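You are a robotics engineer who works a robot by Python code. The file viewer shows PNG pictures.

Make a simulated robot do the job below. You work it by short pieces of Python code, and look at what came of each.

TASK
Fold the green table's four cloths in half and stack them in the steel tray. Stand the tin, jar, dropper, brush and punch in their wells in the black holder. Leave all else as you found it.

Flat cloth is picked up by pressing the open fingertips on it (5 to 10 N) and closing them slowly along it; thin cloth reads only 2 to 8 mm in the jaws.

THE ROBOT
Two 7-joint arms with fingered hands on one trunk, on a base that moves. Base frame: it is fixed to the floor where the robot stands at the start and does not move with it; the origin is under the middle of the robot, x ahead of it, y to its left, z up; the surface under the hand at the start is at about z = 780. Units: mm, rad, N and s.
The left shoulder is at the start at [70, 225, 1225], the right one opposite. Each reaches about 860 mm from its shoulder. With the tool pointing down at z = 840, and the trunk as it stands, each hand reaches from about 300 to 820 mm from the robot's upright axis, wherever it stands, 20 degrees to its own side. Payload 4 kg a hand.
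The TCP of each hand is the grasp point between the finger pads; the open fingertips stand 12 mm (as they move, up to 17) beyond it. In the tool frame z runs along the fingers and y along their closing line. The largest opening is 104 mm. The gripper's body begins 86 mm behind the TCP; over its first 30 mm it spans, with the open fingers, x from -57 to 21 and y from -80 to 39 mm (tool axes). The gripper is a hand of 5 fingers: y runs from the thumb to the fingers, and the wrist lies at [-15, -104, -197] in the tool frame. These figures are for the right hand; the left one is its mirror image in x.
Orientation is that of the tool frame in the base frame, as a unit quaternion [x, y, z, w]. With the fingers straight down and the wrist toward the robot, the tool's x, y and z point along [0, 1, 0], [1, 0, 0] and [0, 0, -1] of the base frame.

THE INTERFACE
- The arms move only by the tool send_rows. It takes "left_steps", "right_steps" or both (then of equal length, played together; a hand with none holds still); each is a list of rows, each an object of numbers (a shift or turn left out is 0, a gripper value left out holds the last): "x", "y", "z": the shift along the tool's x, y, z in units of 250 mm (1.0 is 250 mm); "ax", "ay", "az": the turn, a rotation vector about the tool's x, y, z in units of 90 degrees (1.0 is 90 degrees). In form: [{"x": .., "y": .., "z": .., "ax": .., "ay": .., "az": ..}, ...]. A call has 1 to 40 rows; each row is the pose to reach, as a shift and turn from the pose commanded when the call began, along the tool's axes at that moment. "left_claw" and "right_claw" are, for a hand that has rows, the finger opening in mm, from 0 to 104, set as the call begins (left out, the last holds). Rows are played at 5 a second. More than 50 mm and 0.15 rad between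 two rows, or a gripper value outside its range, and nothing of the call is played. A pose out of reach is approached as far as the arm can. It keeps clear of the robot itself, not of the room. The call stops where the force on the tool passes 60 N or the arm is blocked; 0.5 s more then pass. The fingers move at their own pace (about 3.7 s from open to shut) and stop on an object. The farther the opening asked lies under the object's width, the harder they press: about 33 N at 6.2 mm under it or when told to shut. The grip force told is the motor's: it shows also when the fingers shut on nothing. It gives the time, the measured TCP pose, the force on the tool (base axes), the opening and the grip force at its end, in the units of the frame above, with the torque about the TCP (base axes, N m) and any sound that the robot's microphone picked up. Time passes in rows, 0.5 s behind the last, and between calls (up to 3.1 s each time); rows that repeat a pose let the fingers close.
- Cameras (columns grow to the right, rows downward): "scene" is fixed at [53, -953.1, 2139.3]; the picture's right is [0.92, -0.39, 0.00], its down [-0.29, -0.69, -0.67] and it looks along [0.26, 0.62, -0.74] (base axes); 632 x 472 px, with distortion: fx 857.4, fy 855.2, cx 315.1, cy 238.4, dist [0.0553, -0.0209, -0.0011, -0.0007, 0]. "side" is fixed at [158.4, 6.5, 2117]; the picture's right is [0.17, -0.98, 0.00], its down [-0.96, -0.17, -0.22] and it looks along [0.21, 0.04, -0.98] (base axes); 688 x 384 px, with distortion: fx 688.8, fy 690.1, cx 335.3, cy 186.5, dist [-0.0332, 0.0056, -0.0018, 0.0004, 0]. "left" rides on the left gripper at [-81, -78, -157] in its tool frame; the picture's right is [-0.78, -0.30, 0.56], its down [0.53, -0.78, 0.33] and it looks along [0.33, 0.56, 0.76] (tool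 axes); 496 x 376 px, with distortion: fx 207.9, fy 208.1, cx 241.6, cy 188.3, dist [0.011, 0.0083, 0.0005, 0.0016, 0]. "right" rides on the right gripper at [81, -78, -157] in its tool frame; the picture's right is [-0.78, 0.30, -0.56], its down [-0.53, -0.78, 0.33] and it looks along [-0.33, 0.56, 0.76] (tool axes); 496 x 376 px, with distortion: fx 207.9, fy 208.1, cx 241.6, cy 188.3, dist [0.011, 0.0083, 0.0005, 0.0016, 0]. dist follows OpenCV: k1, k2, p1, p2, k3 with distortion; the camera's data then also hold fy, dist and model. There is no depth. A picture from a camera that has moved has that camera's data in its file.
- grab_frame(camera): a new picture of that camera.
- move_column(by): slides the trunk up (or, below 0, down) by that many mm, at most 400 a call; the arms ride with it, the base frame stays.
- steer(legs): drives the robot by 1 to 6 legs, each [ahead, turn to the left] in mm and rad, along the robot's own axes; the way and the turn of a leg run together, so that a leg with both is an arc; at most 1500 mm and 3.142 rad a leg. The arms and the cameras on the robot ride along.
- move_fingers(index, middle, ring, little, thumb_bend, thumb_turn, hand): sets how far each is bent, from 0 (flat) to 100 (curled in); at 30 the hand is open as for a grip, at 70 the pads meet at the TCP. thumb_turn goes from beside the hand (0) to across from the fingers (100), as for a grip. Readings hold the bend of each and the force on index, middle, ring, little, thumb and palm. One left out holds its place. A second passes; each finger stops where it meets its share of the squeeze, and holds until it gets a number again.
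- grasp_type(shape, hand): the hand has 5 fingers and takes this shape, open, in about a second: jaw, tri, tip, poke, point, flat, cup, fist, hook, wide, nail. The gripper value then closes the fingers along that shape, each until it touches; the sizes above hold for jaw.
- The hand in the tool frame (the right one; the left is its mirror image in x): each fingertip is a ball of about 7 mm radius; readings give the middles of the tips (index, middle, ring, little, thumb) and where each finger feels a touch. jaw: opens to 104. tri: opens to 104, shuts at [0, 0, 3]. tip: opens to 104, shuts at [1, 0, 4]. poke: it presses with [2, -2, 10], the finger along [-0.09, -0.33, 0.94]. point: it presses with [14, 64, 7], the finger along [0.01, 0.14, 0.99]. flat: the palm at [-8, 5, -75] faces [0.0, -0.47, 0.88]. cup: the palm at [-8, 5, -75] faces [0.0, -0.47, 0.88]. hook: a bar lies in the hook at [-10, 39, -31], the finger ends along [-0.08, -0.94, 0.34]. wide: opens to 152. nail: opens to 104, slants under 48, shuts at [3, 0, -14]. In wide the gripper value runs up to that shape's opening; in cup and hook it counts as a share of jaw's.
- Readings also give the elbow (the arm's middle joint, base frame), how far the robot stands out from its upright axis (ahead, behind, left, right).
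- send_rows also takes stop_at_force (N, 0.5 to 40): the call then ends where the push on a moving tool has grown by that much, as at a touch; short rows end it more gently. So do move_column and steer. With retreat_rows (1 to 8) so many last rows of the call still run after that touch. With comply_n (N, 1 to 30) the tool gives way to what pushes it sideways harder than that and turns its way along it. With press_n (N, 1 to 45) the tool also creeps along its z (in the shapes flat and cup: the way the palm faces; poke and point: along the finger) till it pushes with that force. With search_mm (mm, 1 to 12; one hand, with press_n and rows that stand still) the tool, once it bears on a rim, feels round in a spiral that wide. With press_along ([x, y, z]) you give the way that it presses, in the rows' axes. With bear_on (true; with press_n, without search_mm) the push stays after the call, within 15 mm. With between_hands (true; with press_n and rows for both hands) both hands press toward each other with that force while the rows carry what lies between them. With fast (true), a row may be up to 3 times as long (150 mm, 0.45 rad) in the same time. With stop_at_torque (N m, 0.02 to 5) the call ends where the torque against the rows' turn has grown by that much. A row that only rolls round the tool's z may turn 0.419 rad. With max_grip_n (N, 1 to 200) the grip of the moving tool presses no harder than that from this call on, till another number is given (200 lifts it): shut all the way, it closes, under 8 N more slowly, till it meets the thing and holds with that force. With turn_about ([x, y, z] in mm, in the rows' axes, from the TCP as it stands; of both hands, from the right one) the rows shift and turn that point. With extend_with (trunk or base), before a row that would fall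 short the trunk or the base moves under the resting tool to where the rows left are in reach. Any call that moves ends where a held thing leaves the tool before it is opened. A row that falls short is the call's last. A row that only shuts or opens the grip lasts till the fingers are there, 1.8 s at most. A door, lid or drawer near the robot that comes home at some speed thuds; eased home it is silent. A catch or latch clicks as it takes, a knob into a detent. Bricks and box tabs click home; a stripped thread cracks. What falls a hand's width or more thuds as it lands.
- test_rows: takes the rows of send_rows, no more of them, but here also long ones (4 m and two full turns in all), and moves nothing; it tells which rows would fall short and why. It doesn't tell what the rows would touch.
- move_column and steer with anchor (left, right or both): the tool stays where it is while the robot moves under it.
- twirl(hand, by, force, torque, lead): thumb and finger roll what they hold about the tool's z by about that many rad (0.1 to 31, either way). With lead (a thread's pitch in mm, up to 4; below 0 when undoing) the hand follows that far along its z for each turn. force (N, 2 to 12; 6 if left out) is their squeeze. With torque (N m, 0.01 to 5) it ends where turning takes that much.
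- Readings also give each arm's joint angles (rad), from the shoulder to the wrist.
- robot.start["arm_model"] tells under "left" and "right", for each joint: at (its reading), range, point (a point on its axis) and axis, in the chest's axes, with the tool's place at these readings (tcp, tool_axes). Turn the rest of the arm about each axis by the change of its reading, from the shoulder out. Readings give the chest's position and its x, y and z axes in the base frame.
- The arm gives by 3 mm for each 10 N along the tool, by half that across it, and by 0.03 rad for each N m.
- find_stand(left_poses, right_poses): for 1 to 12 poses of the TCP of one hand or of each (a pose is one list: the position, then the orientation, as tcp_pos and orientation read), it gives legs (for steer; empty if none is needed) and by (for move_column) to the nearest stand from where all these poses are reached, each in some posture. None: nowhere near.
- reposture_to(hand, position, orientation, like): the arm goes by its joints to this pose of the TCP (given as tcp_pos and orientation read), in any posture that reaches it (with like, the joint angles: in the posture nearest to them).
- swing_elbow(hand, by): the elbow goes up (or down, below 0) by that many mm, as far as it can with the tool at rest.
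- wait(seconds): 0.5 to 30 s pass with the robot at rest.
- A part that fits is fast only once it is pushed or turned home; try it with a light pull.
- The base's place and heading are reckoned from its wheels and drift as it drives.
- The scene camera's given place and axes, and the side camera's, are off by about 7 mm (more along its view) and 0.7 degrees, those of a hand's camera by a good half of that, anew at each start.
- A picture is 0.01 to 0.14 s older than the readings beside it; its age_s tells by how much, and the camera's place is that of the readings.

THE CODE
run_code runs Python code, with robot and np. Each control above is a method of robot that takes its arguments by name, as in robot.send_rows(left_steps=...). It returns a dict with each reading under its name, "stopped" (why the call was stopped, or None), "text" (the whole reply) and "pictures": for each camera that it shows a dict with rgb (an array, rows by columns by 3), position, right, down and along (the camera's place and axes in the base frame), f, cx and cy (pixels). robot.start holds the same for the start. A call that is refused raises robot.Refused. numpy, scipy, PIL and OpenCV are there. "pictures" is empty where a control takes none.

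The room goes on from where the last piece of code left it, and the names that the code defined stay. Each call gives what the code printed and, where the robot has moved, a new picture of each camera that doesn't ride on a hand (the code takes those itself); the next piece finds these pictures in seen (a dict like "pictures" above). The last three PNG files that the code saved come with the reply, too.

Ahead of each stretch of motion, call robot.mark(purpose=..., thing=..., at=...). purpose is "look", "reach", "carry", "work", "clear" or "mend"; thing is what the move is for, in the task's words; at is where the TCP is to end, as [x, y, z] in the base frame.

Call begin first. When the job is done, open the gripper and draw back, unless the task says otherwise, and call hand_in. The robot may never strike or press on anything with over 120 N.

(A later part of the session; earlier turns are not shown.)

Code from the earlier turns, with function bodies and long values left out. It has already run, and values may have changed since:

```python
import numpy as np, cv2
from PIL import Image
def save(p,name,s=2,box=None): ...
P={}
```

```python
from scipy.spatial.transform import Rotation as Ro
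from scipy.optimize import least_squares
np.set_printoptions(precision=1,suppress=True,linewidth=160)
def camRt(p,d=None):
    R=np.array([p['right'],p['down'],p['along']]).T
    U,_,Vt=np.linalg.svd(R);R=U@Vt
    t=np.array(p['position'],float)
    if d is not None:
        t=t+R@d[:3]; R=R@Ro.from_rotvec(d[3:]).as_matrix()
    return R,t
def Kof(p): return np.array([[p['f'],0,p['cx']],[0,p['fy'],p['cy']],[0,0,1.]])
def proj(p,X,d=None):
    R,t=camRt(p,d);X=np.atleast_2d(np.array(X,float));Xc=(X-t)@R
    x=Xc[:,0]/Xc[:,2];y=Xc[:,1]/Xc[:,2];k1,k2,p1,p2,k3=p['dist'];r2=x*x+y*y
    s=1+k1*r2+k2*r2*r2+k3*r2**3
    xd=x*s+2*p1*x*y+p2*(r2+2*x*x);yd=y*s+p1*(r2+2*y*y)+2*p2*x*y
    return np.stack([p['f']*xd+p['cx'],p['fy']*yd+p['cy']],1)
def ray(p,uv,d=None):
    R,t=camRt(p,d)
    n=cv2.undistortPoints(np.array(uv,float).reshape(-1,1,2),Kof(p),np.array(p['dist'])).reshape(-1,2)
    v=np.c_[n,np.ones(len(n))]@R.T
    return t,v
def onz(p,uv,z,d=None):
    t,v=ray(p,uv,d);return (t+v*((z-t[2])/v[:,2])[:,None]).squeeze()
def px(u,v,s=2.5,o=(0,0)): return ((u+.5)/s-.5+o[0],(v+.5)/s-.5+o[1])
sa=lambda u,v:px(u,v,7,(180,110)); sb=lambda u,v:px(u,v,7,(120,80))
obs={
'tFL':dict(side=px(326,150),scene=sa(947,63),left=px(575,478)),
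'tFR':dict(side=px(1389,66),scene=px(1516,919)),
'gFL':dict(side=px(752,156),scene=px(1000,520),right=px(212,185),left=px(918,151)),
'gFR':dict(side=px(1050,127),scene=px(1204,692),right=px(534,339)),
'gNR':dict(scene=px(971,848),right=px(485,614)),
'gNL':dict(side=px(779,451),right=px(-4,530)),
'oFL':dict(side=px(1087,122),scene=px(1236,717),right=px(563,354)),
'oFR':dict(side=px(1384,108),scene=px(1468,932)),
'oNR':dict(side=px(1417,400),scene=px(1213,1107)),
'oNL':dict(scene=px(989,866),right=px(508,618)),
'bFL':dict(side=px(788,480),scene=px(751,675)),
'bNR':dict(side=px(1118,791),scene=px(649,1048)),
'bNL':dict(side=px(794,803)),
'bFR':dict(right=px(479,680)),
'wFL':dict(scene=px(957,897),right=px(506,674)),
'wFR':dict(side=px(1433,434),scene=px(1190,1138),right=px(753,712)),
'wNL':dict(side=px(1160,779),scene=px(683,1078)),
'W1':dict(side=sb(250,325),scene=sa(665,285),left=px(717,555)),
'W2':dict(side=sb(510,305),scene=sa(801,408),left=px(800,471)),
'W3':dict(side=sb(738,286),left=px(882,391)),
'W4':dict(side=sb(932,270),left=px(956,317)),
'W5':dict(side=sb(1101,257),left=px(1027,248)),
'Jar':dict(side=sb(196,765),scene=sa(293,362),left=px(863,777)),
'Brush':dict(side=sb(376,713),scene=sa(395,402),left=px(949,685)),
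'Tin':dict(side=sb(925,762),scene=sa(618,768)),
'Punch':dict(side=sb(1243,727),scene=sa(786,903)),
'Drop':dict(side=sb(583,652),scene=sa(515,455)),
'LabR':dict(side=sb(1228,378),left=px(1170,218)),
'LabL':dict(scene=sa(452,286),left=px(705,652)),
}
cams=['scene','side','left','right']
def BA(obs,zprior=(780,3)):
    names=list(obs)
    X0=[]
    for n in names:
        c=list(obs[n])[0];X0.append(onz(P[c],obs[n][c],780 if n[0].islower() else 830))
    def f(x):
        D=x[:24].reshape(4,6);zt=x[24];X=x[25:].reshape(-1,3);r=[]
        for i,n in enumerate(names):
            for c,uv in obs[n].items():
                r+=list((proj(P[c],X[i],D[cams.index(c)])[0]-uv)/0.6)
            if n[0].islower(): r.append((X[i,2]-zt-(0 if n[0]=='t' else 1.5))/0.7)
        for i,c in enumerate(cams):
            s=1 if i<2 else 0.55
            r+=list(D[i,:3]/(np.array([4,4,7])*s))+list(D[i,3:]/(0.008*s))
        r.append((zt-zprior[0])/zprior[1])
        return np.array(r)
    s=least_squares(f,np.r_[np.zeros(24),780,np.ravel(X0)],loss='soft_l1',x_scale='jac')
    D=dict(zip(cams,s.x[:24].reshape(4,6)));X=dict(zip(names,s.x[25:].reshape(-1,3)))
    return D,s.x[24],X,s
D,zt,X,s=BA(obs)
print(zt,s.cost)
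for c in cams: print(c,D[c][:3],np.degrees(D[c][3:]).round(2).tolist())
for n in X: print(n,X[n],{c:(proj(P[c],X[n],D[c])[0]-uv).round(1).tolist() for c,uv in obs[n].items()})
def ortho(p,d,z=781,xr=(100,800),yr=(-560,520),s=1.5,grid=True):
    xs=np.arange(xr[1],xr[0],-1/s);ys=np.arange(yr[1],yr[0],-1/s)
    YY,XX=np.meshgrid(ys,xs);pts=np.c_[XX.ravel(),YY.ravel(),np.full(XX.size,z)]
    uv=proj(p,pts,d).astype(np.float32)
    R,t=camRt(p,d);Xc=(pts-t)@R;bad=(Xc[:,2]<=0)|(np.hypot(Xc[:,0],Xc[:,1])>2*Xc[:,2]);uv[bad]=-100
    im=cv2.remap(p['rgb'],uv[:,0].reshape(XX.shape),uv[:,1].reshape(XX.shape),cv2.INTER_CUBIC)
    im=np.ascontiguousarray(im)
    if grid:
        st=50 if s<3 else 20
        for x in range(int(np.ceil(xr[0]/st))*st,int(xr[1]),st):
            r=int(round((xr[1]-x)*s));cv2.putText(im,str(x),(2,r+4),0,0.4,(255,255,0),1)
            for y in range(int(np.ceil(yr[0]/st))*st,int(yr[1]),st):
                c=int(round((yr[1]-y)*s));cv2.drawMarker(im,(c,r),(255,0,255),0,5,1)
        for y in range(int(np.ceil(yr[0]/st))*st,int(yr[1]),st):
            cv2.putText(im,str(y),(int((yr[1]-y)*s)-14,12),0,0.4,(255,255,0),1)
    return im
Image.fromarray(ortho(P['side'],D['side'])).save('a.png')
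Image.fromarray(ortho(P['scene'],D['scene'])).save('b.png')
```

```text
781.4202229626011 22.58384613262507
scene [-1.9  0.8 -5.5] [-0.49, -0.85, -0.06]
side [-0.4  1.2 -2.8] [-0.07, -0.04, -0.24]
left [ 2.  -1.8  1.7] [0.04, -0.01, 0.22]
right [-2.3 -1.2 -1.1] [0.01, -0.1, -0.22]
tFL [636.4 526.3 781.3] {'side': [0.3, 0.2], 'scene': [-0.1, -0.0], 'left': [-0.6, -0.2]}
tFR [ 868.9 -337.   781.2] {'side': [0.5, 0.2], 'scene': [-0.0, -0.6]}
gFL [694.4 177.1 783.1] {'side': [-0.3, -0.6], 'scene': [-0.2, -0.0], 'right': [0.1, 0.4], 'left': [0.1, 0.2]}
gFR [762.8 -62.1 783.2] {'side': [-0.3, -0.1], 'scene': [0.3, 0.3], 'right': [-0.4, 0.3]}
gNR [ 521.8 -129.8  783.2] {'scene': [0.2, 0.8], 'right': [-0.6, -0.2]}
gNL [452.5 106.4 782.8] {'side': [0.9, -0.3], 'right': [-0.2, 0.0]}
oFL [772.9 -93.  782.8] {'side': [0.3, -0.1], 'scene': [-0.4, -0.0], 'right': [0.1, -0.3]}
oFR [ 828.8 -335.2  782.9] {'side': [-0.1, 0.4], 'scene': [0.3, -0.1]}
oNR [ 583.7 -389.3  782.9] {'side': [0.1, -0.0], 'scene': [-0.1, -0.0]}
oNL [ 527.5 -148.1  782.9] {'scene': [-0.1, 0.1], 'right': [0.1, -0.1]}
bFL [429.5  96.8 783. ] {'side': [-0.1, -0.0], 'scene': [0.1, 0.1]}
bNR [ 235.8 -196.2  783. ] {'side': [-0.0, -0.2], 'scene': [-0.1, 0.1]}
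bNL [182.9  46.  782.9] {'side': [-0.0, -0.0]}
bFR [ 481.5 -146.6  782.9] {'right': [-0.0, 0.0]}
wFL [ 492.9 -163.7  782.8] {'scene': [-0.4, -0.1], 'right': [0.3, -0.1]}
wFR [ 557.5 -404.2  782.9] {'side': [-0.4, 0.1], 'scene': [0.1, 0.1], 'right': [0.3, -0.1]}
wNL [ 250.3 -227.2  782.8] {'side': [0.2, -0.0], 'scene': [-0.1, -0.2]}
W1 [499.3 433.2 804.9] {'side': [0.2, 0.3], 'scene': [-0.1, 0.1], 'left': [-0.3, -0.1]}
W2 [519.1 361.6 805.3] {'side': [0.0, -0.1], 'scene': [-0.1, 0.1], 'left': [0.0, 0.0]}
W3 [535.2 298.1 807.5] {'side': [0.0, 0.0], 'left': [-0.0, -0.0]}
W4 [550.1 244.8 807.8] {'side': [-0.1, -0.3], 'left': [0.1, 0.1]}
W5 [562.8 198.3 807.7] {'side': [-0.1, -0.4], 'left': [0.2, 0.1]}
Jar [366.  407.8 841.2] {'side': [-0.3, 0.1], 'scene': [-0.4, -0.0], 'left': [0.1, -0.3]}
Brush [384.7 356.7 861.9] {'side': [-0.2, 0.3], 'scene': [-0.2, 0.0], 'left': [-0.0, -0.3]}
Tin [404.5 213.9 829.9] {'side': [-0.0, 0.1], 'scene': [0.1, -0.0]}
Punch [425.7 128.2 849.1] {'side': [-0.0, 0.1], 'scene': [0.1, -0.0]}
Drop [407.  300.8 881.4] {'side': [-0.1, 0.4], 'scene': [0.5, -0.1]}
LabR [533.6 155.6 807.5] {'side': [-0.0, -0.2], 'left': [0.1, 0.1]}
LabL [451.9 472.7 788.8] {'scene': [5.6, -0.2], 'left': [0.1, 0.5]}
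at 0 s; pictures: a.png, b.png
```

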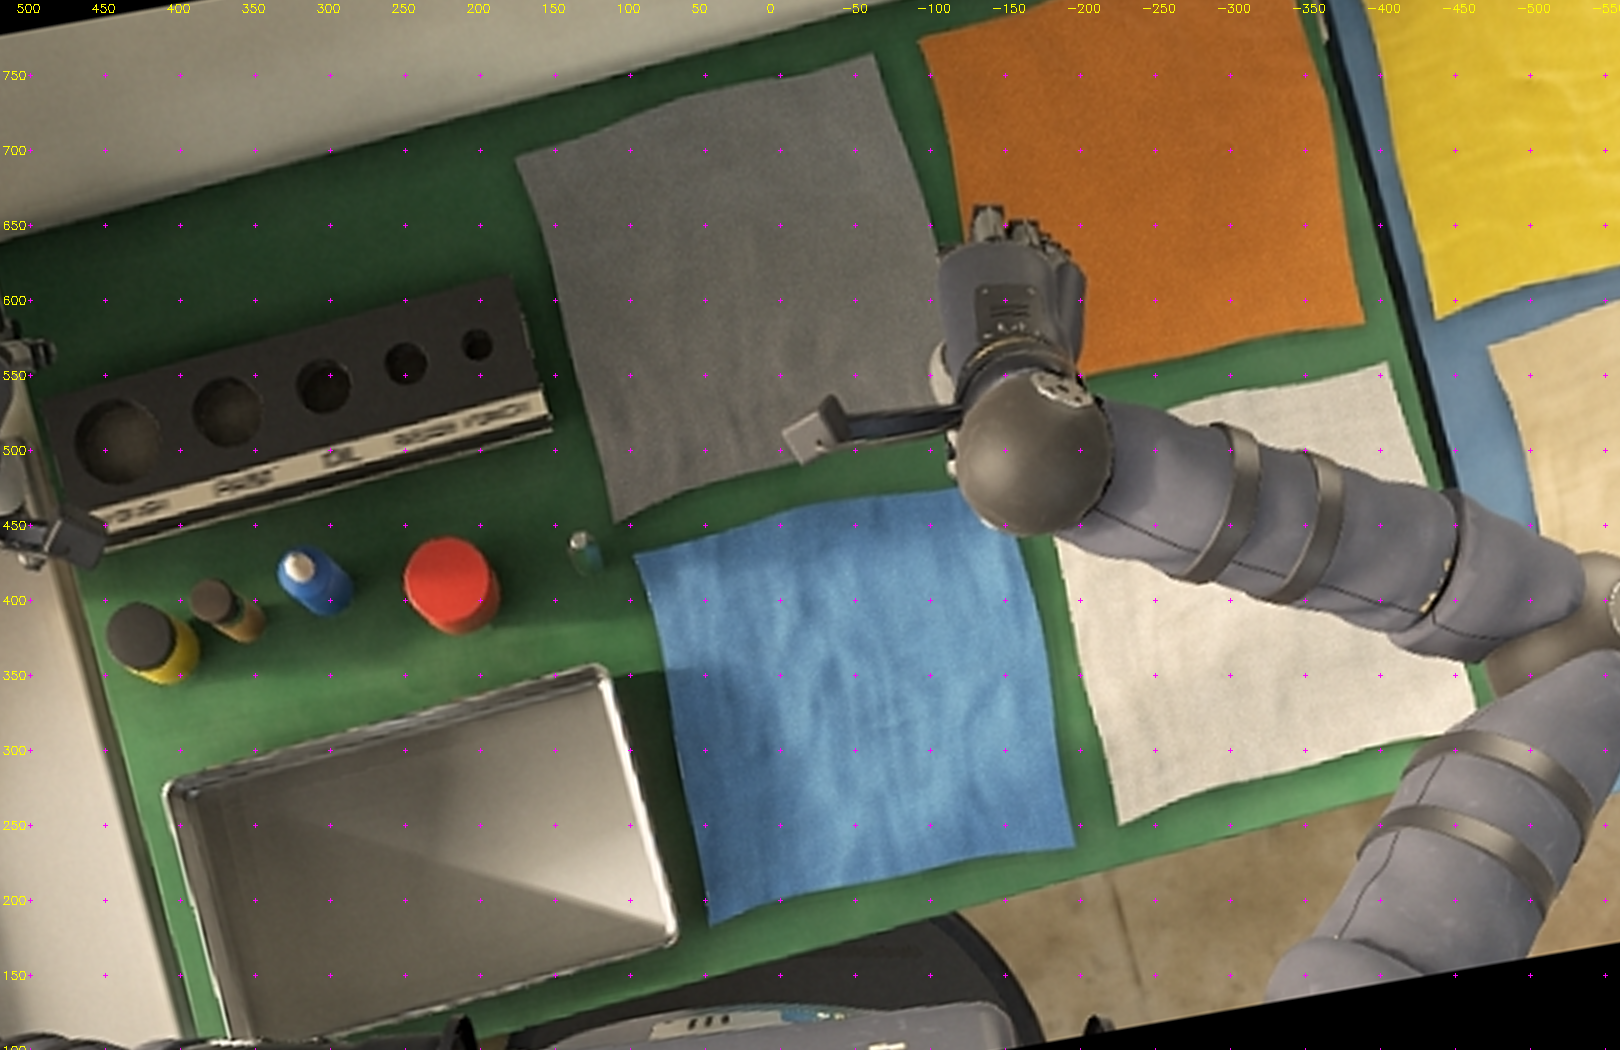

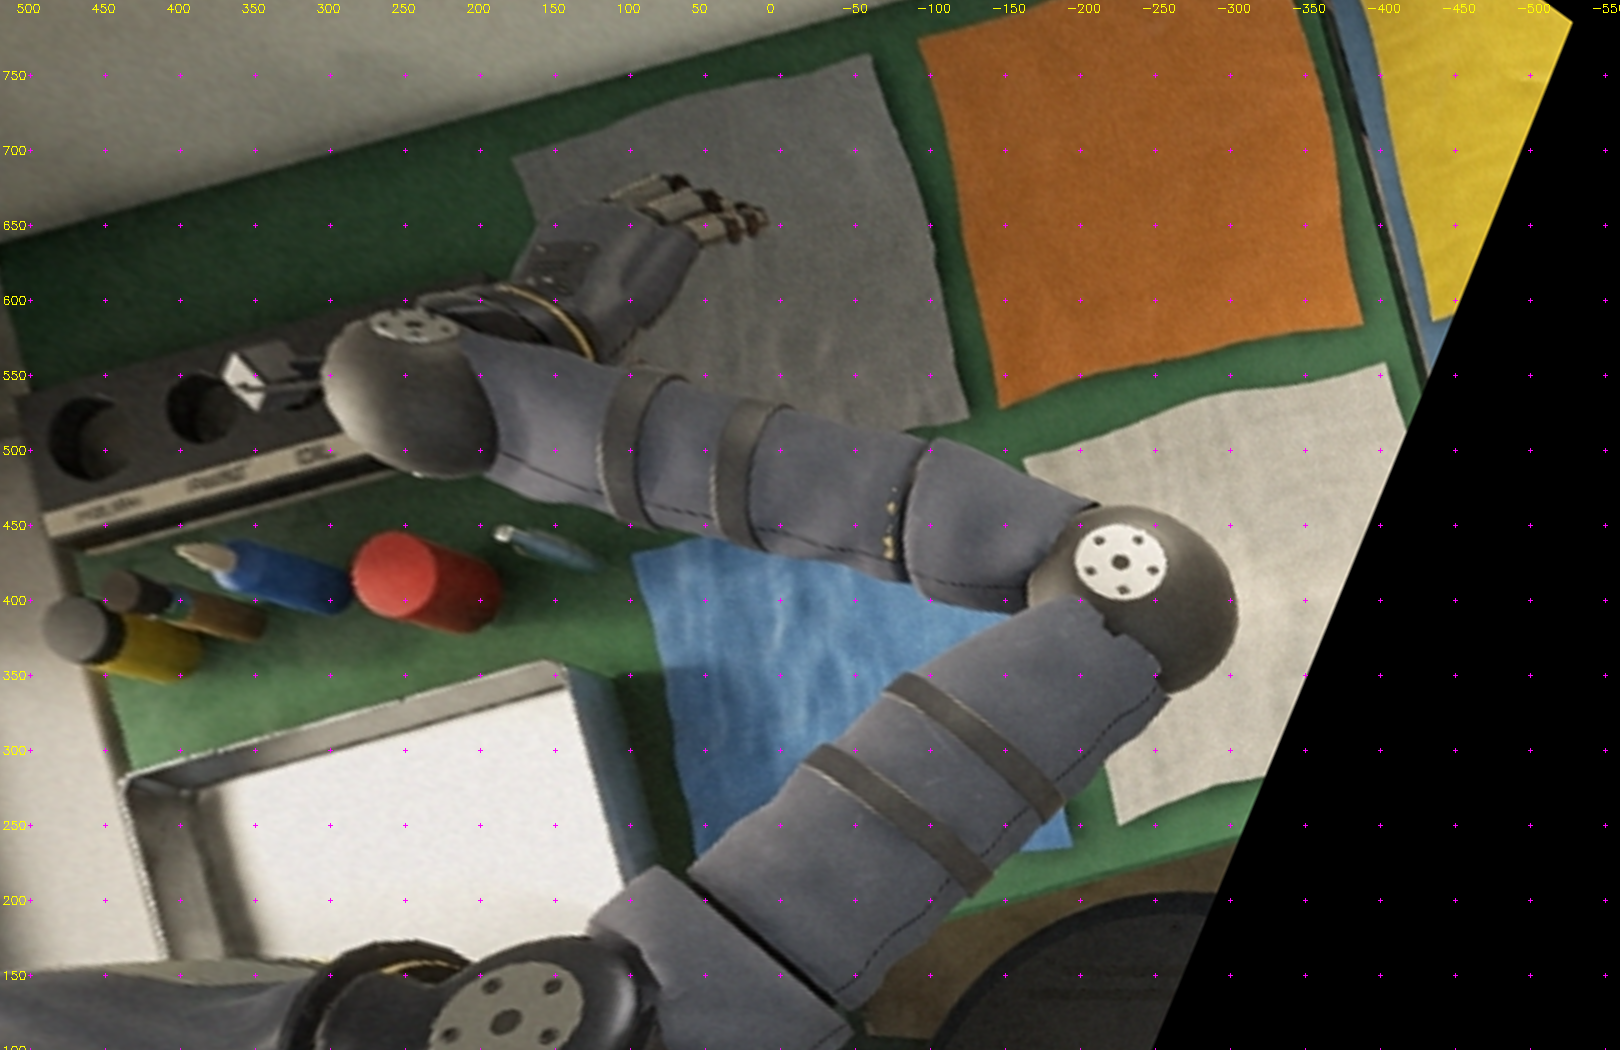

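```python
TH=np.radians(15.05)
Rt=Ro.from_euler('z',TH).as_matrix()
def T2B(p): return np.array(p,float)@Rt.T
def B2T(p): return np.array(p,float)@Rt
def tri(views):
    A=np.zeros((3,3));b=np.zeros(3)
    for p,uv,d in views:
        t,v=ray(p,uv,d);v=v[0]/np.linalg.norm(v[0]);M=np.eye(3)-np.outer(v,v);A+=M;b+=M@t
    X=np.linalg.solve(A,b)
    return X,[ (proj(p,X,d)[0]-uv).round(1).tolist() for p,uv,d in views]
for n in X: print(n,B2T(X[n]))
for nm,a,b in [('trayFR',px(745,567),px(648,662)),('trayFL',px(361,602),px(462,458))]:
    x,e=tri([(P['side'],a,D['side']),(P['scene'],b,D['scene'])]);print(nm,B2T(x),e)
print('trayNR',B2T(onz(P['side'],px(765,808),818,D['side'])))
# wall corner at sill, window frame
for nm,a,b in [('reveal',px(628,330),px(615,668)),('reveal2',px(573,288),px(548,738))]:
    x,e=tri([(P['scene'],a,D['scene']),(P['left'],b,D['left'])]);print(nm,B2T(x),e)
def orthoT(p,d,z=781,xr=(100,800),yr=(-600,520),s=1.4,grid=True,M=None):
    xs=np.arange(xr[1],xr[0],-1/s);ys=np.arange(yr[1],yr[0],-1/s)
    YY,XX=np.meshgrid(ys,xs);pts=T2B(np.c_[XX.ravel(),YY.ravel(),np.full(XX.size,z)])
    if M is not None: pts=M(pts)
    uv=proj(p,pts,d).astype(np.float32)
    R,t=camRt(p,d);Xc=(pts-t)@R;bad=(Xc[:,2]<=0)|(np.hypot(Xc[:,0],Xc[:,1])>2*Xc[:,2]);uv[bad]=-100
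    im=np.ascontiguousarray(cv2.remap(p['rgb'],uv[:,0].reshape(XX.shape),uv[:,1].reshape(XX.shape),cv2.INTER_CUBIC))
    if grid:
        st=50 if s<3 else 20
        for x in range(int(np.ceil(xr[0]/st))*st,int(xr[1]),st):
            r=int(round((xr[1]-x)*s));cv2.putText(im,str(x),(2,r+4),0,0.4,(255,255,0),1)
            for y in range(int(np.ceil(yr[0]/st))*st,int(yr[1]),st):
                c=int(round((yr[1]-y)*s));cv2.drawMarker(im,(c,r),(255,0,255),0,5,1)
        for y in range(int(np.ceil(yr[0]/st))*st,int(yr[1]),st):
            cv2.putText(im,str(y),(int((yr[1]-y)*s)-14,12),0,0.4,(255,255,0),1)
    return im
Image.fromarray(orthoT(P['side'],D['side'],yr=(-600,650),s=1.3)).save('a.png')
Image.fromarray(orthoT(P['scene'],D['scene'],yr=(-600,850),s=1.1)).save('b.png')
R0=np.array([[0,1,0],[1,0,0],[0,0,-1.]])
def ori(yaw=0,pitch=0,roll=0):
    # table frame; yaw CCW, pitch>0: fingers point forward, roll>0: wrist leans to the right
    return Rt@Ro.from_euler('ZYX',[yaw,-pitch,roll],degrees=True).as_matrix()@R0
def pose(p,R): return list(T2B(p))+list(Ro.from_matrix(R).as_quat())
C=dict(blue=(308,-134),white=(307,-408),gray=(593,-135),orange=(592,-408),tray=(282,170))
def pr(c,z=795,h=80): return pose((c[0],c[1]+h,z),ori(roll=-10)),pose((c[0],c[1]-h,z),ori(roll=10))
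for grp in [['blue'],['white'],['gray'],['orange'],['tray'],['blue','tray'],['gray','tray'],['white','tray'],['orange','tray'],list(C)]:
    L=[pr(C[g])[0] for g in grp];Rr=[pr(C[g])[1] for g in grp]
    try:
        r=robot.find_stand(left_poses=L,right_poses=Rr);print(grp,r['text'][:400])
    except Exception as e: print(grp,e)
```

```text
tFL [751.2 343.  781.3]
tFR [ 751.6 -551.1  781.2]
gFL [716.6  -9.3 783.1]
gFR [ 720.5 -258.1  783.2]
gNR [ 470.2 -260.8  783.2]
gNL [464.6 -14.7 782.8]
oFL [ 722.3 -290.5  782.8]
oFR [ 713.3 -538.9  782.9]
oNR [ 462.6 -527.5  782.9]
oNL [ 470.9 -280.   782.9]
bFL [440. -18. 783.]
bNR [ 176.8 -250.7  783. ]
bNL [188.5  -3.1 782.9]
bFR [ 426.9 -266.6  782.9]
wFL [ 433.5 -286.1  782.8]
wFR [ 433.4 -535.1  782.9]
wNL [ 182.7 -284.4  782.8]
W1 [594.7 288.7 804.9]
W2 [595.2 214.4 805.3]
W3 [594.2 148.9 807.5]
W4 [594.8  93.6 807.8]
W5 [595.   45.3 807.7]
Jar [459.4 298.8 841.2]
Brush [464.2 244.6 861.9]
Tin [446.2 101.5 829.9]
Punch [444.4  13.2 849.1]
Drop [471.1 184.8 881.4]
LabR [555.7  11.7 807.5]
LabL [559.1 339.2 788.8]
trayFR [366.6  19.7 818.5] [[-0.1, 0.4], [0.4, -0.1]]
trayFL [367.4 312.7 818. ] [[0.5, -1.4], [-1.2, 0.3]]
trayNR [185.7  17.8 818. ]
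reveal [604.3 407.  772.6] [[-1.1, 0.5], [-0.6, -1.5]]
reveal2 [592.9 477.  785.4] [[0.3, -0.1], [0.1, 0.5]]
['blue'] legs: []
by: 0.0
['white'] legs: [[0.0, -1.571], [75.0, 0.0], [0.0, 1.571]]
by: 0.0
['gray'] legs: []
by: -100.0
['orange'] legs: [[0.0, -0.464], [167.7, 0.0], [0.0, 0.464]]
by: 0.0
['tray'] legs: []
by: 0.0
['blue', 'tray'] legs: []
by: 0.0
['gray', 'tray'] legs: [[75.0, 0.0]]
by: 0.0
['white', 'tray'] legs: [[0.0, 0.785], [-106.1, 0.0], [0.0, -0.785]]
by: 0.0
['orange', 'tray'] legs: [[150.0, 0.0]]
by: 0.0
['blue', 'white', 'gray', 'orange', 'tray'] legs: None
by: None
at 0 s; pictures: scene, side, a.png, b.png
```

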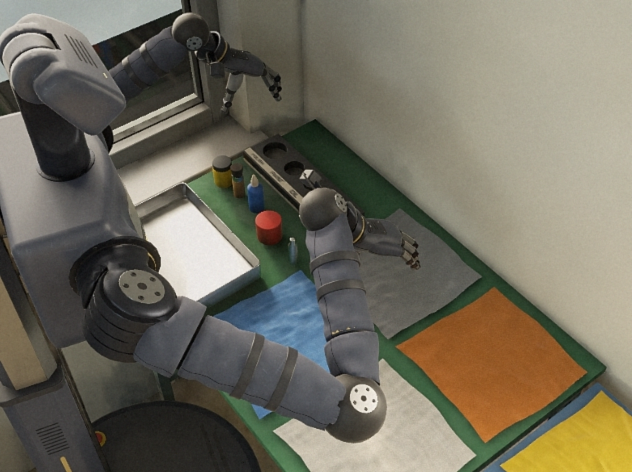

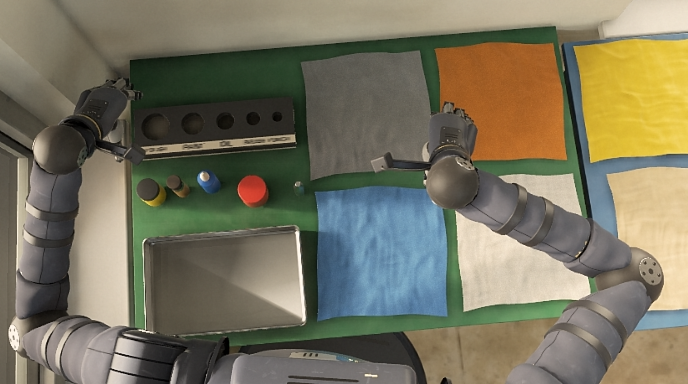

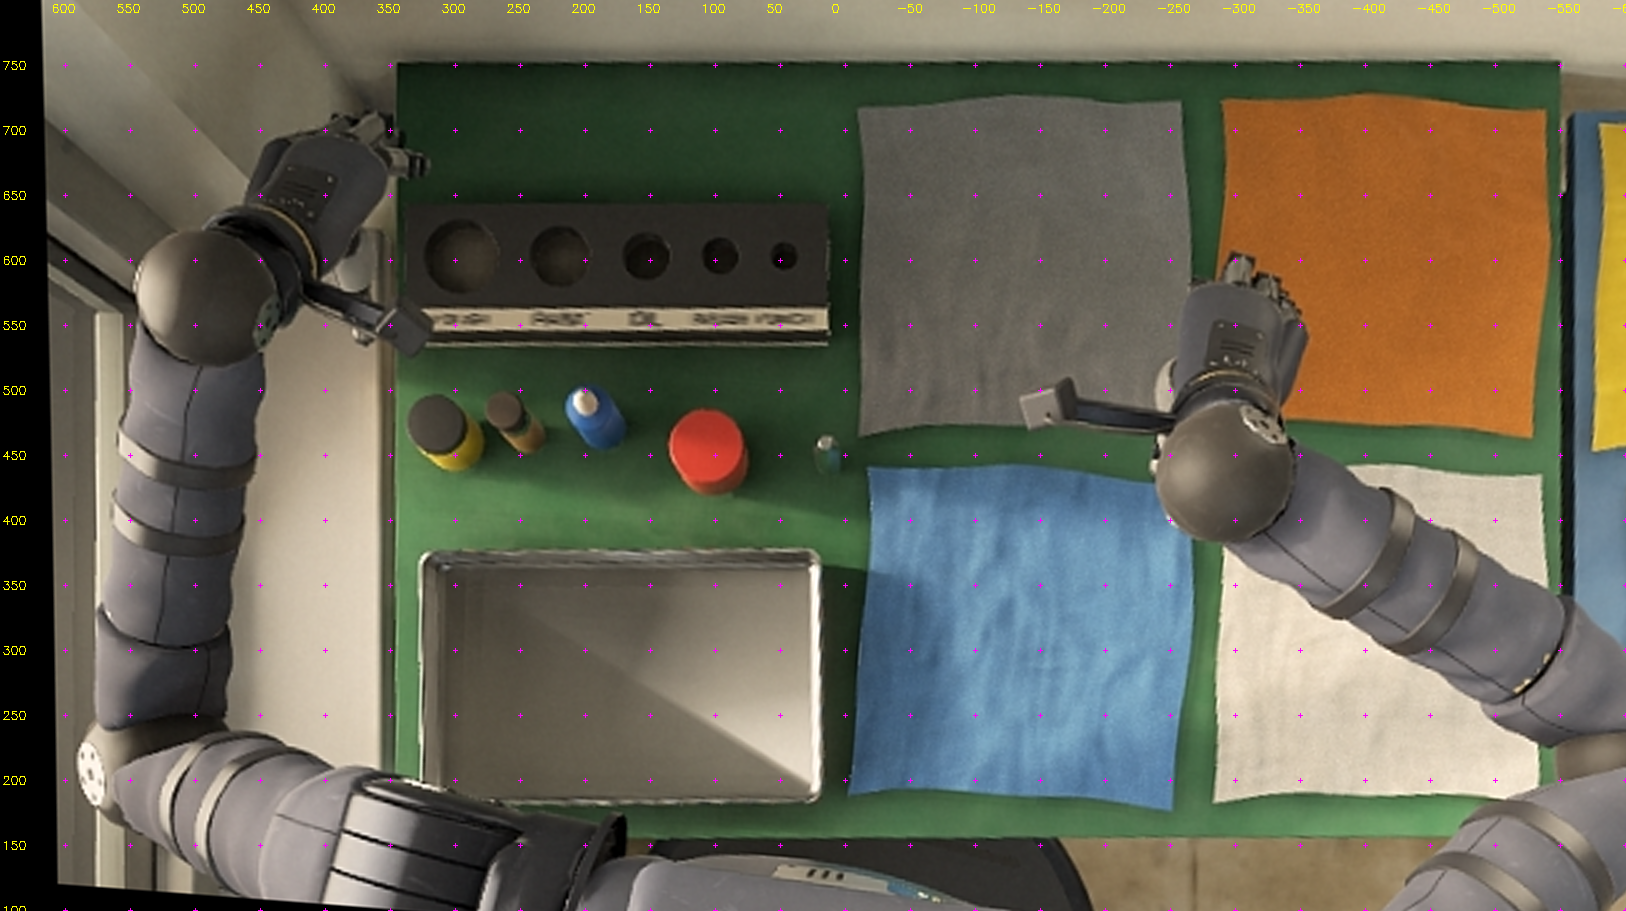

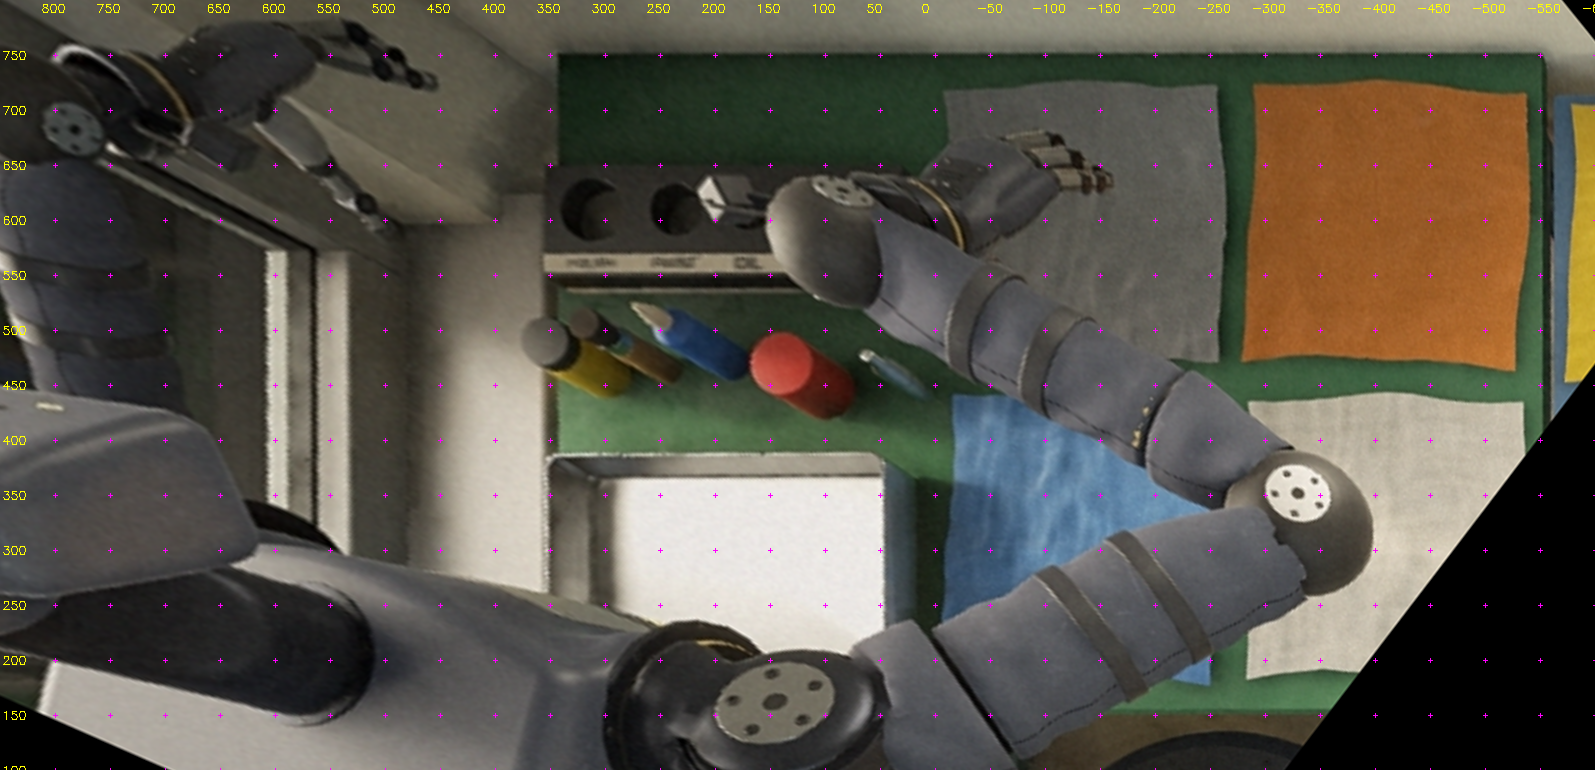

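```python
AM=robot.start['arm_model']
def fk(h,q):
    m=AM[h];R=np.eye(3);t=np.zeros(3);pts=[];axs=[]
    for i in range(7):
        p=np.array(m['point'][i]);a=np.array(m['axis'][i]);a=a/np.linalg.norm(a)
        pts.append(R@p+t);axs.append(R@a)
        Ri=Ro.from_rotvec(a*(q[i]-m['at'][i])).as_matrix()
        t=R@(p-Ri@p)+t;R=R@Ri
    return R@np.array(m['tcp'])+t,R@np.array(m['tool_axes']).T,np.array(pts),np.array(axs)
def ik(h,p,Rg,q0,it=60,qref=None):
    q=np.array(q0,float);rg=np.array(AM[h]['range'])
    for k in range(it):
        x,R,pts,axs=fk(h,q)
        e=np.r_[(p-x)/300,Ro.from_matrix(Rg@R.T).as_rotvec()]
        if np.linalg.norm(e)<1e-4:break
        J=np.r_[np.cross(axs,x-pts).T/300,axs.T]
        w=np.ones(7)
        for _ in range(3):
            dq=w*(J.T@np.linalg.solve((J*w)@J.T+1e-4*np.eye(6),e))
            bad=((q+dq>rg[:,1]-.03)|(q+dq<rg[:,0]+.03))&(w>0.01)
            if not bad.any():break
            w[bad]=1e-4
        dq*=min(1,0.3/np.abs(dq).max())
        q=np.clip(q+dq,rg[:,0]+.02,rg[:,1]-.02)
    return q,np.linalg.norm(e[:3])*300,pts
last=robot.start
def cur(h,r=None):
    r=r or last
    return np.array(r[h+'_tcp_pos'],float),Ro.from_quat(r[h+'_orientation']).as_matrix()
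def row(p0,Rc,p,R):
    d=Rc.T@(p-p0)/250;a=Ro.from_matrix(Rc.T@R).as_rotvec()/(np.pi/2)
    return dict(x=float(d[0]),y=float(d[1]),z=float(d[2]),ax=float(a[0]),ay=float(a[1]),az=float(a[2]))
def hands(u,v,z,h=80,yaw=8,roll=7,pitch=0,rot=0):
    c,s=np.cos(np.radians(rot)),np.sin(np.radians(rot))
    return dict(left=(T2B([u-h*s,v+h*c,z]),ori(rot-yaw,pitch,-roll)),right=(T2B([u+h*s,v-h*c,z]),ori(rot+yaw,pitch,roll)))
def test(seq):
    kw={}
    for h in seq[0]:
        p0,Rc=cur(h);kw[h+'_steps']=[row(p0,Rc,*w[h]) for w in seq]
    return robot.test_rows(**kw)
r=test([hands(400,-134,950),hands(311,-134,850),hands(311,-134,795),hands(311,-134,960),hands(340,166,960),hands(340,166,900),hands(230,166,800)])
print({k:v for k,v in r.items() if k!='pictures'})
r=test([hands(400,-134,950),hands(311,-134,850),hands(311,-134,795),hands(311,-134,960),hands(215,166,960,pitch=-20),hands(215,166,900,pitch=-20),hands(310,166,800,pitch=-15)])
print(r['text'])
# window extent
for uv in [(0,85),(0,30),(100,160),(135,200)]:
    t,v=ray(P['scene'],uv,D['scene']);t=B2T(t);v=B2T(v[0]);print(uv,t+v*(490-t[1])/v[1])
# camera body
p0,Rc=cur('right')
for a,b in [(px(927,404),None),(px(938,432),None),(px(970,381),None)]:
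    print(Rc.T@(onz(P['side'],a,1165,D['side'])-p0))
```

```text
{'stopped': None, 'text': "left hand would fall short: row 4, 5, 6, 7 (row 4: the arm would meet the robot's body; short by 39.0 mm and 0.0 rad; another posture of the arm reaches the last pose; with extend_with the robot looks for a place from which the rows are in reach)\nright hand would fall short: row 4, 5, 6, 7 (row 4: joint 4 at its end (1 is at the shoulder); short by 46.0 mm and 0.0 rad; another posture of the arm reaches the last pose; with extend_with the robot looks for a place from which the rows are in reach)\nleft fingertips at the last pose, as now bent (base frame): [[216.0, 298.0, 798.0], [215.0, 315.0, 795.0], [214.0, 332.0, 797.0], [209.0, 349.0, 814.0], [99.0, 290.0, 798.0]]\nright fingertips at the last pose, as now bent (base frame): [[251.0, 172.0, 798.0], [258.0, 157.0, 795.0], [265.0, 141.0, 797.0], [270.0, 124.0, 814.0], [145.0, 120.0, 799.0]]", 'left hand would fall short': "row 4, 5, 6, 7 (row 4: the arm would meet the robot's body; short by 39.0 mm and 0.0 rad; another posture of the arm reaches the last pose; with extend_with the robot looks for a place from which the rows are in reach)", 'right hand would fall short': 'row 4, 5, 6, 7 (row 4: joint 4 at its end (1 is at the shoulder); short by 46.0 mm and 0.0 rad; another posture of the arm reaches the last pose; with extend_with the robot looks for a place from which the rows are in reach)', 'left fingertips at the last pose, as now bent (base frame)': [[216.0, 298.0, 798.0], [215.0, 315.0, 795.0], [214.0, 332.0, 797.0], [209.0, 349.0, 814.0], [99.0, 290.0, 798.0]], 'right fingertips at the last pose, as now bent (base frame)': [[251.0, 172.0, 798.0], [258.0, 157.0, 795.0], [265.0, 141.0, 797.0], [270.0, 124.0, 814.0], [145.0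, 120.0, 799.0]]}
left hand would fall short: row 4, 5, 6, 7 (row 4: the arm would meet the robot's body; short by 39.0 mm and 0.0 rad; another posture of the arm reaches the last pose; with extend_with the robot looks for a place from which the rows are in reach)
right hand would fall short: row 4, 5, 6, 7 (row 4: joint 4 at its end (1 is at the shoulder); short by 46.0 mm and 0.0 rad; another posture of the arm reaches the last pose; with extend_with the robot looks for a place from which the rows are in reach)
left fingertips at the last pose, as now bent (base frame): [[291.0, 319.0, 783.0], [289.0, 335.0, 780.0], [288.0, 353.0, 782.0], [288.0, 370.0, 799.0], [178.0, 311.0, 814.0]]
right fingertips at the last pose, as now bent (base frame): [[326.0, 191.0, 783.0], [332.0, 176.0, 780.0], [340.0, 160.0, 782.0], [349.0, 145.0, 799.0], [224.0, 142.0, 814.0]]
(0, 85) [ 108.6  490.  1100.7]
(0, 30) [ 142.6  490.  1210.9]
(100, 160) [258.4 490.  818.1]
(135, 200) [315.6 490.  652.9]
[ 104.3  -88.2 -175.6]
[  95.4 -103.4 -175.6]
[  82.2  -70.5 -175.5]
at 0 s; pictures: scene, side
```

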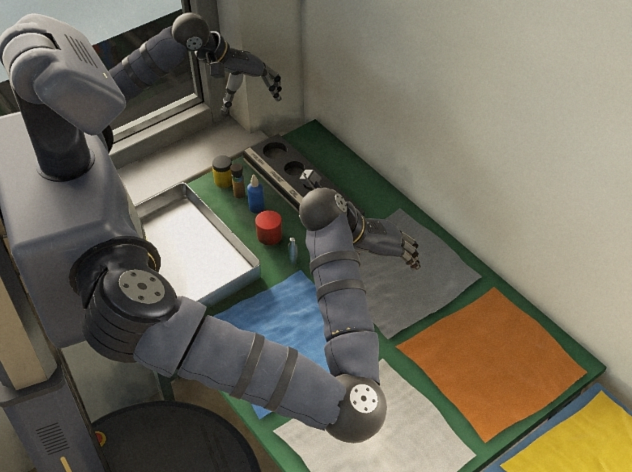

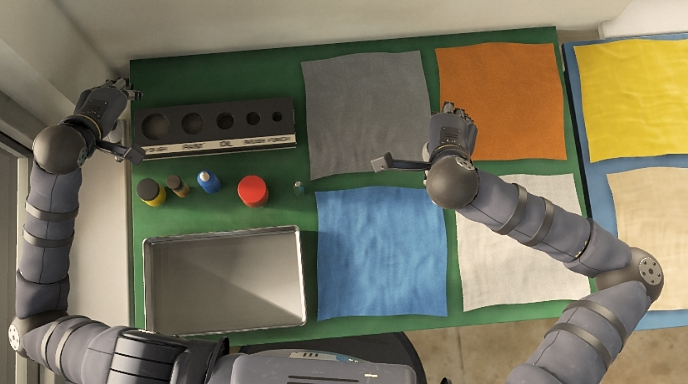

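```python
import time;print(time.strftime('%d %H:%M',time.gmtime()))
from scipy.spatial.transform import Slerp
def standM(s):  # stand (u,v,deg) in table frame -> R,t of robot in base frame
    return Ro.from_euler('z',np.radians(s[2])+TH).as_matrix(),T2B([s[0],s[1],0])
def rel(s,w,col=0):
    R,t=standM(s);return {h:(R.T@(p-t)-[0,0,col],R.T@Rr) for h,(p,Rr) in w.items()}
def simpath(items,verbose=True):
    q={h:np.array(last[h+'_joint angles']) for h in ['left','right']}
    prev={h:fk(h,q[h])[:2] for h in q}
    for nm,s,w,col in items:
        wr=rel(s,w,col);out=nm.ljust(10)
        for h in wr:
            p1=wr[h][0]-[0,0,1224.5];R1=wr[h][1];p0,Ra=prev[h]
            sl=Slerp([0,1],Ro.from_matrix([Ra,R1]))
            for a in np.linspace(0,1,12)[1:]:
                q[h],e,pts=ik(h,p0+(p1-p0)*a,sl(a).as_matrix(),q[h])
            prev[h]=(p1,R1);R,t=standM(s)
            out+=f" | {h[0]} e{e:.0f} elb{B2T(R@(pts[3]+[0,0,1224.5+col])+t).round()} q{q[h].round(1)}"
        print(out)
So=(70,-90,-22);St=(-80,-150,25);Sb=(-80,-150,0);Sw=(-80,-150,-28)
def cyc(nm,S,c):
    return [(nm+'hov',S,hands(c[0]-20,c[1],900),0),(nm+'pick',S,hands(c[0],c[1],795),0),(nm+'up',S,hands(c[0]-20,c[1],945),0),
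     ('trayhov',St,hands(340,166,945),0),('tray1',St,hands(340,166,900),0),('tray2',St,hands(240,166,802,pitch=10),0),('tray3',St,hands(250,166,900),0)]
items=cyc('o',So,(596,-412))+cyc('w',Sw,(310,-410))+cyc('g',Sb,(597,-137))+cyc('b',Sb,(311,-134))
simpath(items)
r=test([rel(s,w,c) for _,s,w,c in items]);print(r['text'][:900])
```

```text
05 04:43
ohov       | l e0 elb[384. -15. 959.] q[ 0.6 -0.1 -0.7  1.6 -0.1 -1.6  1. ] | r e0 elb[ 180. -618. 1142.] q[ 1.2  0.8 -1.4  1.5 -1.8  0.8 -2.9]
opick      | l e0 elb[370.   1. 945.] q[ 0.5 -0.  -0.8  1.4 -0.2 -1.3  1.1] | r e31 elb[ 211. -597. 1129.] q[ 1.4  0.6 -2.   1.2 -1.5  0.3 -3. ]
oup        | l e0 elb[396. -29. 973.] q[ 0.6 -0.1 -0.7  1.7 -0.1 -1.8  1. ] | r e0 elb[ 195. -622. 1241.] q[ 1.7  0.8 -2.   1.5 -1.5  0.6 -2.9]
trayhov    | l e0 elb[-27. 294. 984.] q[ 0.5  0.5 -0.3  1.8  0.9 -1.5 -0. ] | r e0 elb[ 393. -222. 1231.] q[ 1.6  0.2 -1.9  1.9 -2.3  1.5 -1. ]
tray1      | l e0 elb[-43. 284. 971.] q[ 0.5  0.5 -0.3  1.8  0.8 -1.4 -0.1] | r e0 elb[ 390. -217. 1205.] q[ 1.5  0.2 -1.9  1.9 -2.3  1.5 -0.9]
tray2      | l e0 elb[-195.  250.  952.] q[-0.1  0.6 -0.1  1.9  1.  -0.9 -0.3] | r e0 elb[ 330. -139. 1117.] q[ 1.3 -0.1 -2.2  1.8 -2.6  1.7 -0.6]
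tray3      | l e0 elb[-134.  296.  973.] q[ 0.2  0.7 -0.2  2.1  0.9 -1.4 -0. ] | r e0 elb[ 369. -173. 1179.] q[ 1.5  0.  -1.9  2.  -2.4  1.7 -0.8]
whov       | l e0 elb[150. -35. 904.] q[ 0.2 -0.  -0.8  2.2 -0.4 -1.9  1. ] | r e0 elb[  -5. -683. 1289.] q[ 1.9  0.7 -2.4  2.  -2.4  0.4 -1.9]
wpick      | l e0 elb[138.  11. 898.] q[ 0.1  0.1 -0.8  1.9 -0.4 -1.6  1.1] | r e0 elb[  22. -677. 1195.] q[ 1.5  0.7 -2.3  1.8 -2.6  0.3 -1.9]
wup        | l e0 elb[107. -85. 910.] q[ 0.2 -0.2 -0.7  2.2 -0.6 -1.9  0.7] | r e0 elb[ -10. -671. 1338.] q[ 2.1  0.7 -2.5  2.1 -2.2  0.3 -2. ]
trayhov    | l e0 elb[ 11. 217. 948.] q[ 0.5  0.2 -0.   1.8  0.6 -1.7 -0.3] | r e0 elb[ 386. -211. 1267.] q[ 1.7  0.1 -2.   1.9 -2.2  1.4 -0.9]
tray1      | l e0 elb[ -8. 206. 935.] q[ 0.4  0.2 -0.   1.8  0.6 -1.6 -0.3] | r e0 elb[ 385. -202. 1238.] q[ 1.6  0.1 -2.1  1.9 -2.3  1.4 -0.8]
tray2      | l e0 elb[-151.  152.  904.] q[-0.1  0.2  0.2  1.9  0.8 -1.3 -0.6] | r e0 elb[ 324. -118. 1146.] q[ 1.4 -0.2 -2.3  1.8 -2.5  1.6 -0.5]
tray3      | l e0 elb[-87. 206. 919.] q[ 0.2  0.3  0.1  2.1  0.7 -1.7 -0.3] | r e0 elb[ 364. -158. 1216.] q[ 1.6 -0.  -2.   2.  -2.3  1.6 -0.7]
ghov       | l e0 elb[201.  59. 971.] q[ 0.6 -0.  -0.2  1.4  0.1 -1.4  0.1] | r e0 elb[ 304. -475. 1248.] q[ 1.7  0.4 -2.2  1.4 -2.   0.6 -1.8]
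gpick      | l e0 elb[195.  57. 966.] q[ 0.6 -0.  -0.2  1.1  0.2 -1.1  0.1] | r e0 elb[ 310. -437. 1171.] q[ 1.4  0.2 -2.2  1.1 -2.1  0.4 -1.8]
gup        | l e0 elb[217.  58. 985.] q[ 0.7 -0.  -0.2  1.5  0.2 -1.5  0.2] | r e0 elb[ 298. -482. 1276.] q[ 1.8  0.4 -2.2  1.4 -1.9  0.6 -1.9]
trayhov    | l e0 elb[ 13. 213. 947.] q[ 0.5  0.2 -0.   1.8  0.6 -1.7 -0.3] | r e0 elb[ 380. -204. 1285.] q[ 1.8  0.1 -2.   1.9 -2.1  1.4 -0.8]
tray1      | l e0 elb[ -6. 202. 935.] q[ 0.4  0.2 -0.   1.8  0.6 -1.6 -0.3] | r e0 elb[ 380. -193. 1256.] q[ 1.7  0.1 -2.1  1.9 -2.2  1.3 -0.8]
tray2      | l e0 elb[-148.  148.  902.] q[-0.1  0.2  0.2  1.9  0.8 -1.3 -0.6] | r e0 elb[ 319. -107. 1161.] q[ 1.4 -0.2 -2.3  1.8 -2.5  1.6 -0.4]
tray3      | l e0 elb[-84. 202. 917.] q[ 0.2  0.3  0.1  2.1  0.7 -1.7 -0.3] | r e0 elb[ 359. -150. 1235.] q[ 1.6 -0.1 -2.   2.  -2.2  1.5 -0.6]
bhov       | l e0 elb[-35.  69. 895.] q[-0.1  0.  -0.3  2.5 -0.1 -1.7  0.2] | r e0 elb[ 293. -495. 1280.] q[ 1.8  0.4 -2.4  2.4 -2.7  1.2 -0.8]
bpick      | l e0 elb[-71.  88. 900.] q[-0.2  0.1 -0.3  2.2 -0.  -1.3  0.2] | r e2 elb[ 301. -482. 1195.] q[ 1.5  0.4 -2.4  2.1 -2.8  1.1 -0.9]
bup        | l e7 elb[  5.  31. 897.] q[-0.  -0.1 -0.3  2.5 -0.1 -1.9  0.1] | r e0 elb[ 276. -530. 1282.] q[ 1.8  0.5 -2.2  2.5 -2.5  1.3 -1. ]
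trayhov    | l e0 elb[ 32. 181. 943.] q[ 0.5  0.1  0.1  1.8  0.5 -1.8 -0.4] | r e0 elb[ 387. -212. 1264.] q[ 1.7  0.1 -2.   1.9 -2.2  1.4 -0.9]
tray1      | l e0 elb[ 12. 170. 930.] q[ 0.4  0.1  0.1  1.8  0.5 -1.7 -0.4] | r e0 elb[ 386. -203. 1236.] q[ 1.6  0.1 -2.1  1.9 -2.3  1.4 -0.8]
tray2      | l e0 elb[-122.  113.  895.] q[-0.   0.1  0.3  1.9  0.8 -1.4 -0.7] | r e0 elb[ 325. -120. 1144.] q[ 1.4 -0.2 -2.3  1.8 -2.5  1.7 -0.5]
tray3      | l e0 elb[-59. 166. 909.] q[ 0.2  0.1  0.2  2.1  0.6 -1.8 -0.4] | r e0 elb[ 365. -160. 1213.] q[ 1.6 -0.  -2.   2.  -2.3  1.6 -0.7]
Traceback (most recent call last):
  File "code6", line 27, in <module>
    r=test([rel(s,w,c) for _,s,w,c in items]);print(r['text'][:900])
  File "code5", line 41, in test
    return robot.test_rows(**kw)
           ~~~~~~~~~~~~~~~^^^^^^
Refused: row 28 goes too far
at 0 s; pictures: scene, side
```

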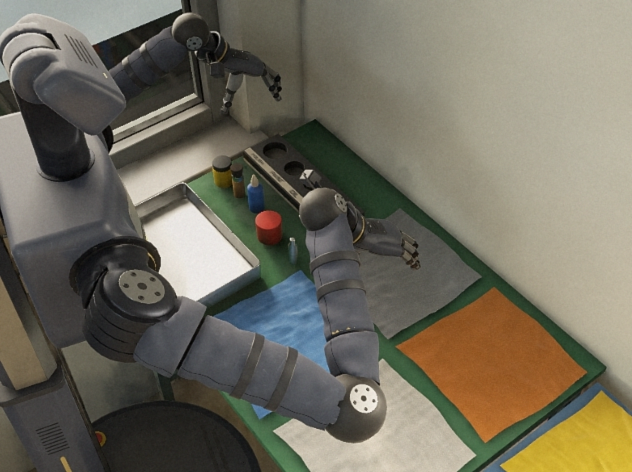

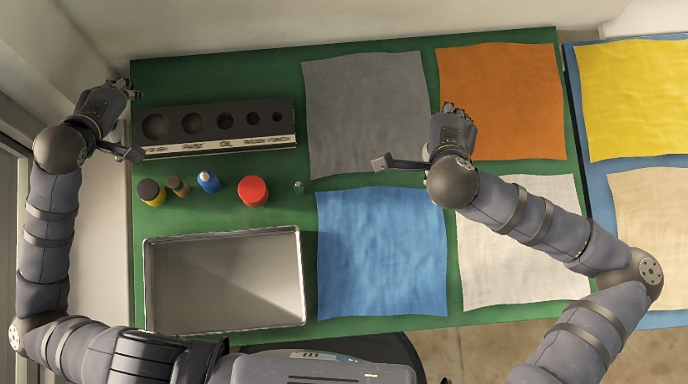

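```python
def tt(items):
    r=test([rel(s,w,c) for _,s,w,c in items]);print([l[:260] for l in r['text'].split('\n') if 'fingertips' not in l])
for So in [(70,-90,-22),(70,-70,-30),(80,-70,-38),(40,-40,-30)]:
    print(So);tt(cyc('o',So,(596,-412)))
for S in [(-80,-150,-28),(-80,-150,-38),(20,-10,-45)]:
    print(S);tt(cyc('w',S,(310,-410)))
for S in [(-80,-150,0),(-80,-150,-8)]:
    print(S);tt(cyc('g',S,(597,-137)));tt(cyc('b',S,(311,-134)))
```

```text
(70, -90, -22)
['right hand would fall short: row 2 (row 2: joint 7 at its end (1 is at the shoulder); short by 17.0 mm and 0.0 rad; another posture of the arm reaches the last pose; with extend_with the robot looks for a place from which the rows are in reach)']
(70, -70, -30)
['right hand would fall short: row 1, 2, 3 (row 1: joint 7 at its end (1 is at the shoulder); short by 7.0 mm and 0.035 rad; another posture of the arm reaches the last pose; with extend_with the robot looks for a place from which the rows are in reach)']
(80, -70, -38)
['right hand would fall short: row 1, 2, 3 (row 1: joint 7 at its end (1 is at the shoulder); short by 18.0 mm and 0.07 rad; another posture of the arm reaches the last pose; with extend_with the robot looks for a place from which the rows are in reach)']
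(40, -40, -30)
['right hand would fall short: row 1, 2, 3 (row 1: joint 7 at its end (1 is at the shoulder); short by 28.0 mm and 0.087 rad; another posture of the arm reaches the last pose; with extend_with the robot looks for a place from which the rows are in reach)']
(-80, -150, -28)
['every row is in reach']
(-80, -150, -38)
['every row is in reach']
(20, -10, -45)
['right hand would fall short: row 1, 2, 3 (row 1: joint 7 at its end (1 is at the shoulder); short by 14.0 mm and 0.122 rad; another posture of the arm reaches the last pose; with extend_with the robot looks for a place from which the rows are in reach)']
(-80, -150, 0)
['every row is in reach']
['left hand would fall short: row 3 (row 3: joint 4 at its end (1 is at the shoulder); short by 8.0 mm and 0.0 rad; another posture of the arm reaches the last pose; with extend_with the robot looks for a place from which the rows are in reach)', 'right hand would fall short: row 2 (row 2: joint 3, 5 at its end (1 is at the shoulder); short by 25.0 mm and 0.017 rad; another posture of the arm reaches the last pose; with extend_with the robot looks for a place from which the rows are in reach)']
(-80, -150, -8)
['every row is in reach']
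['left hand would fall short: row 1, 3 (row 1: joint 4 at its end (1 is at the shoulder); short by 77.0 mm and 0.035 rad; another posture of the arm reaches the last pose; with extend_with the robot looks for a place from which the rows are in reach)', 'right hand would fall short: row 2 (row 2: joint 5 at its end (1 is at the shoulder); short by 5.0 mm and 0.0 rad; another posture of the arm reaches the last pose; with extend_with the robot looks for a place from which the rows are in reach)']
at 0 s; pictures: scene, side
```

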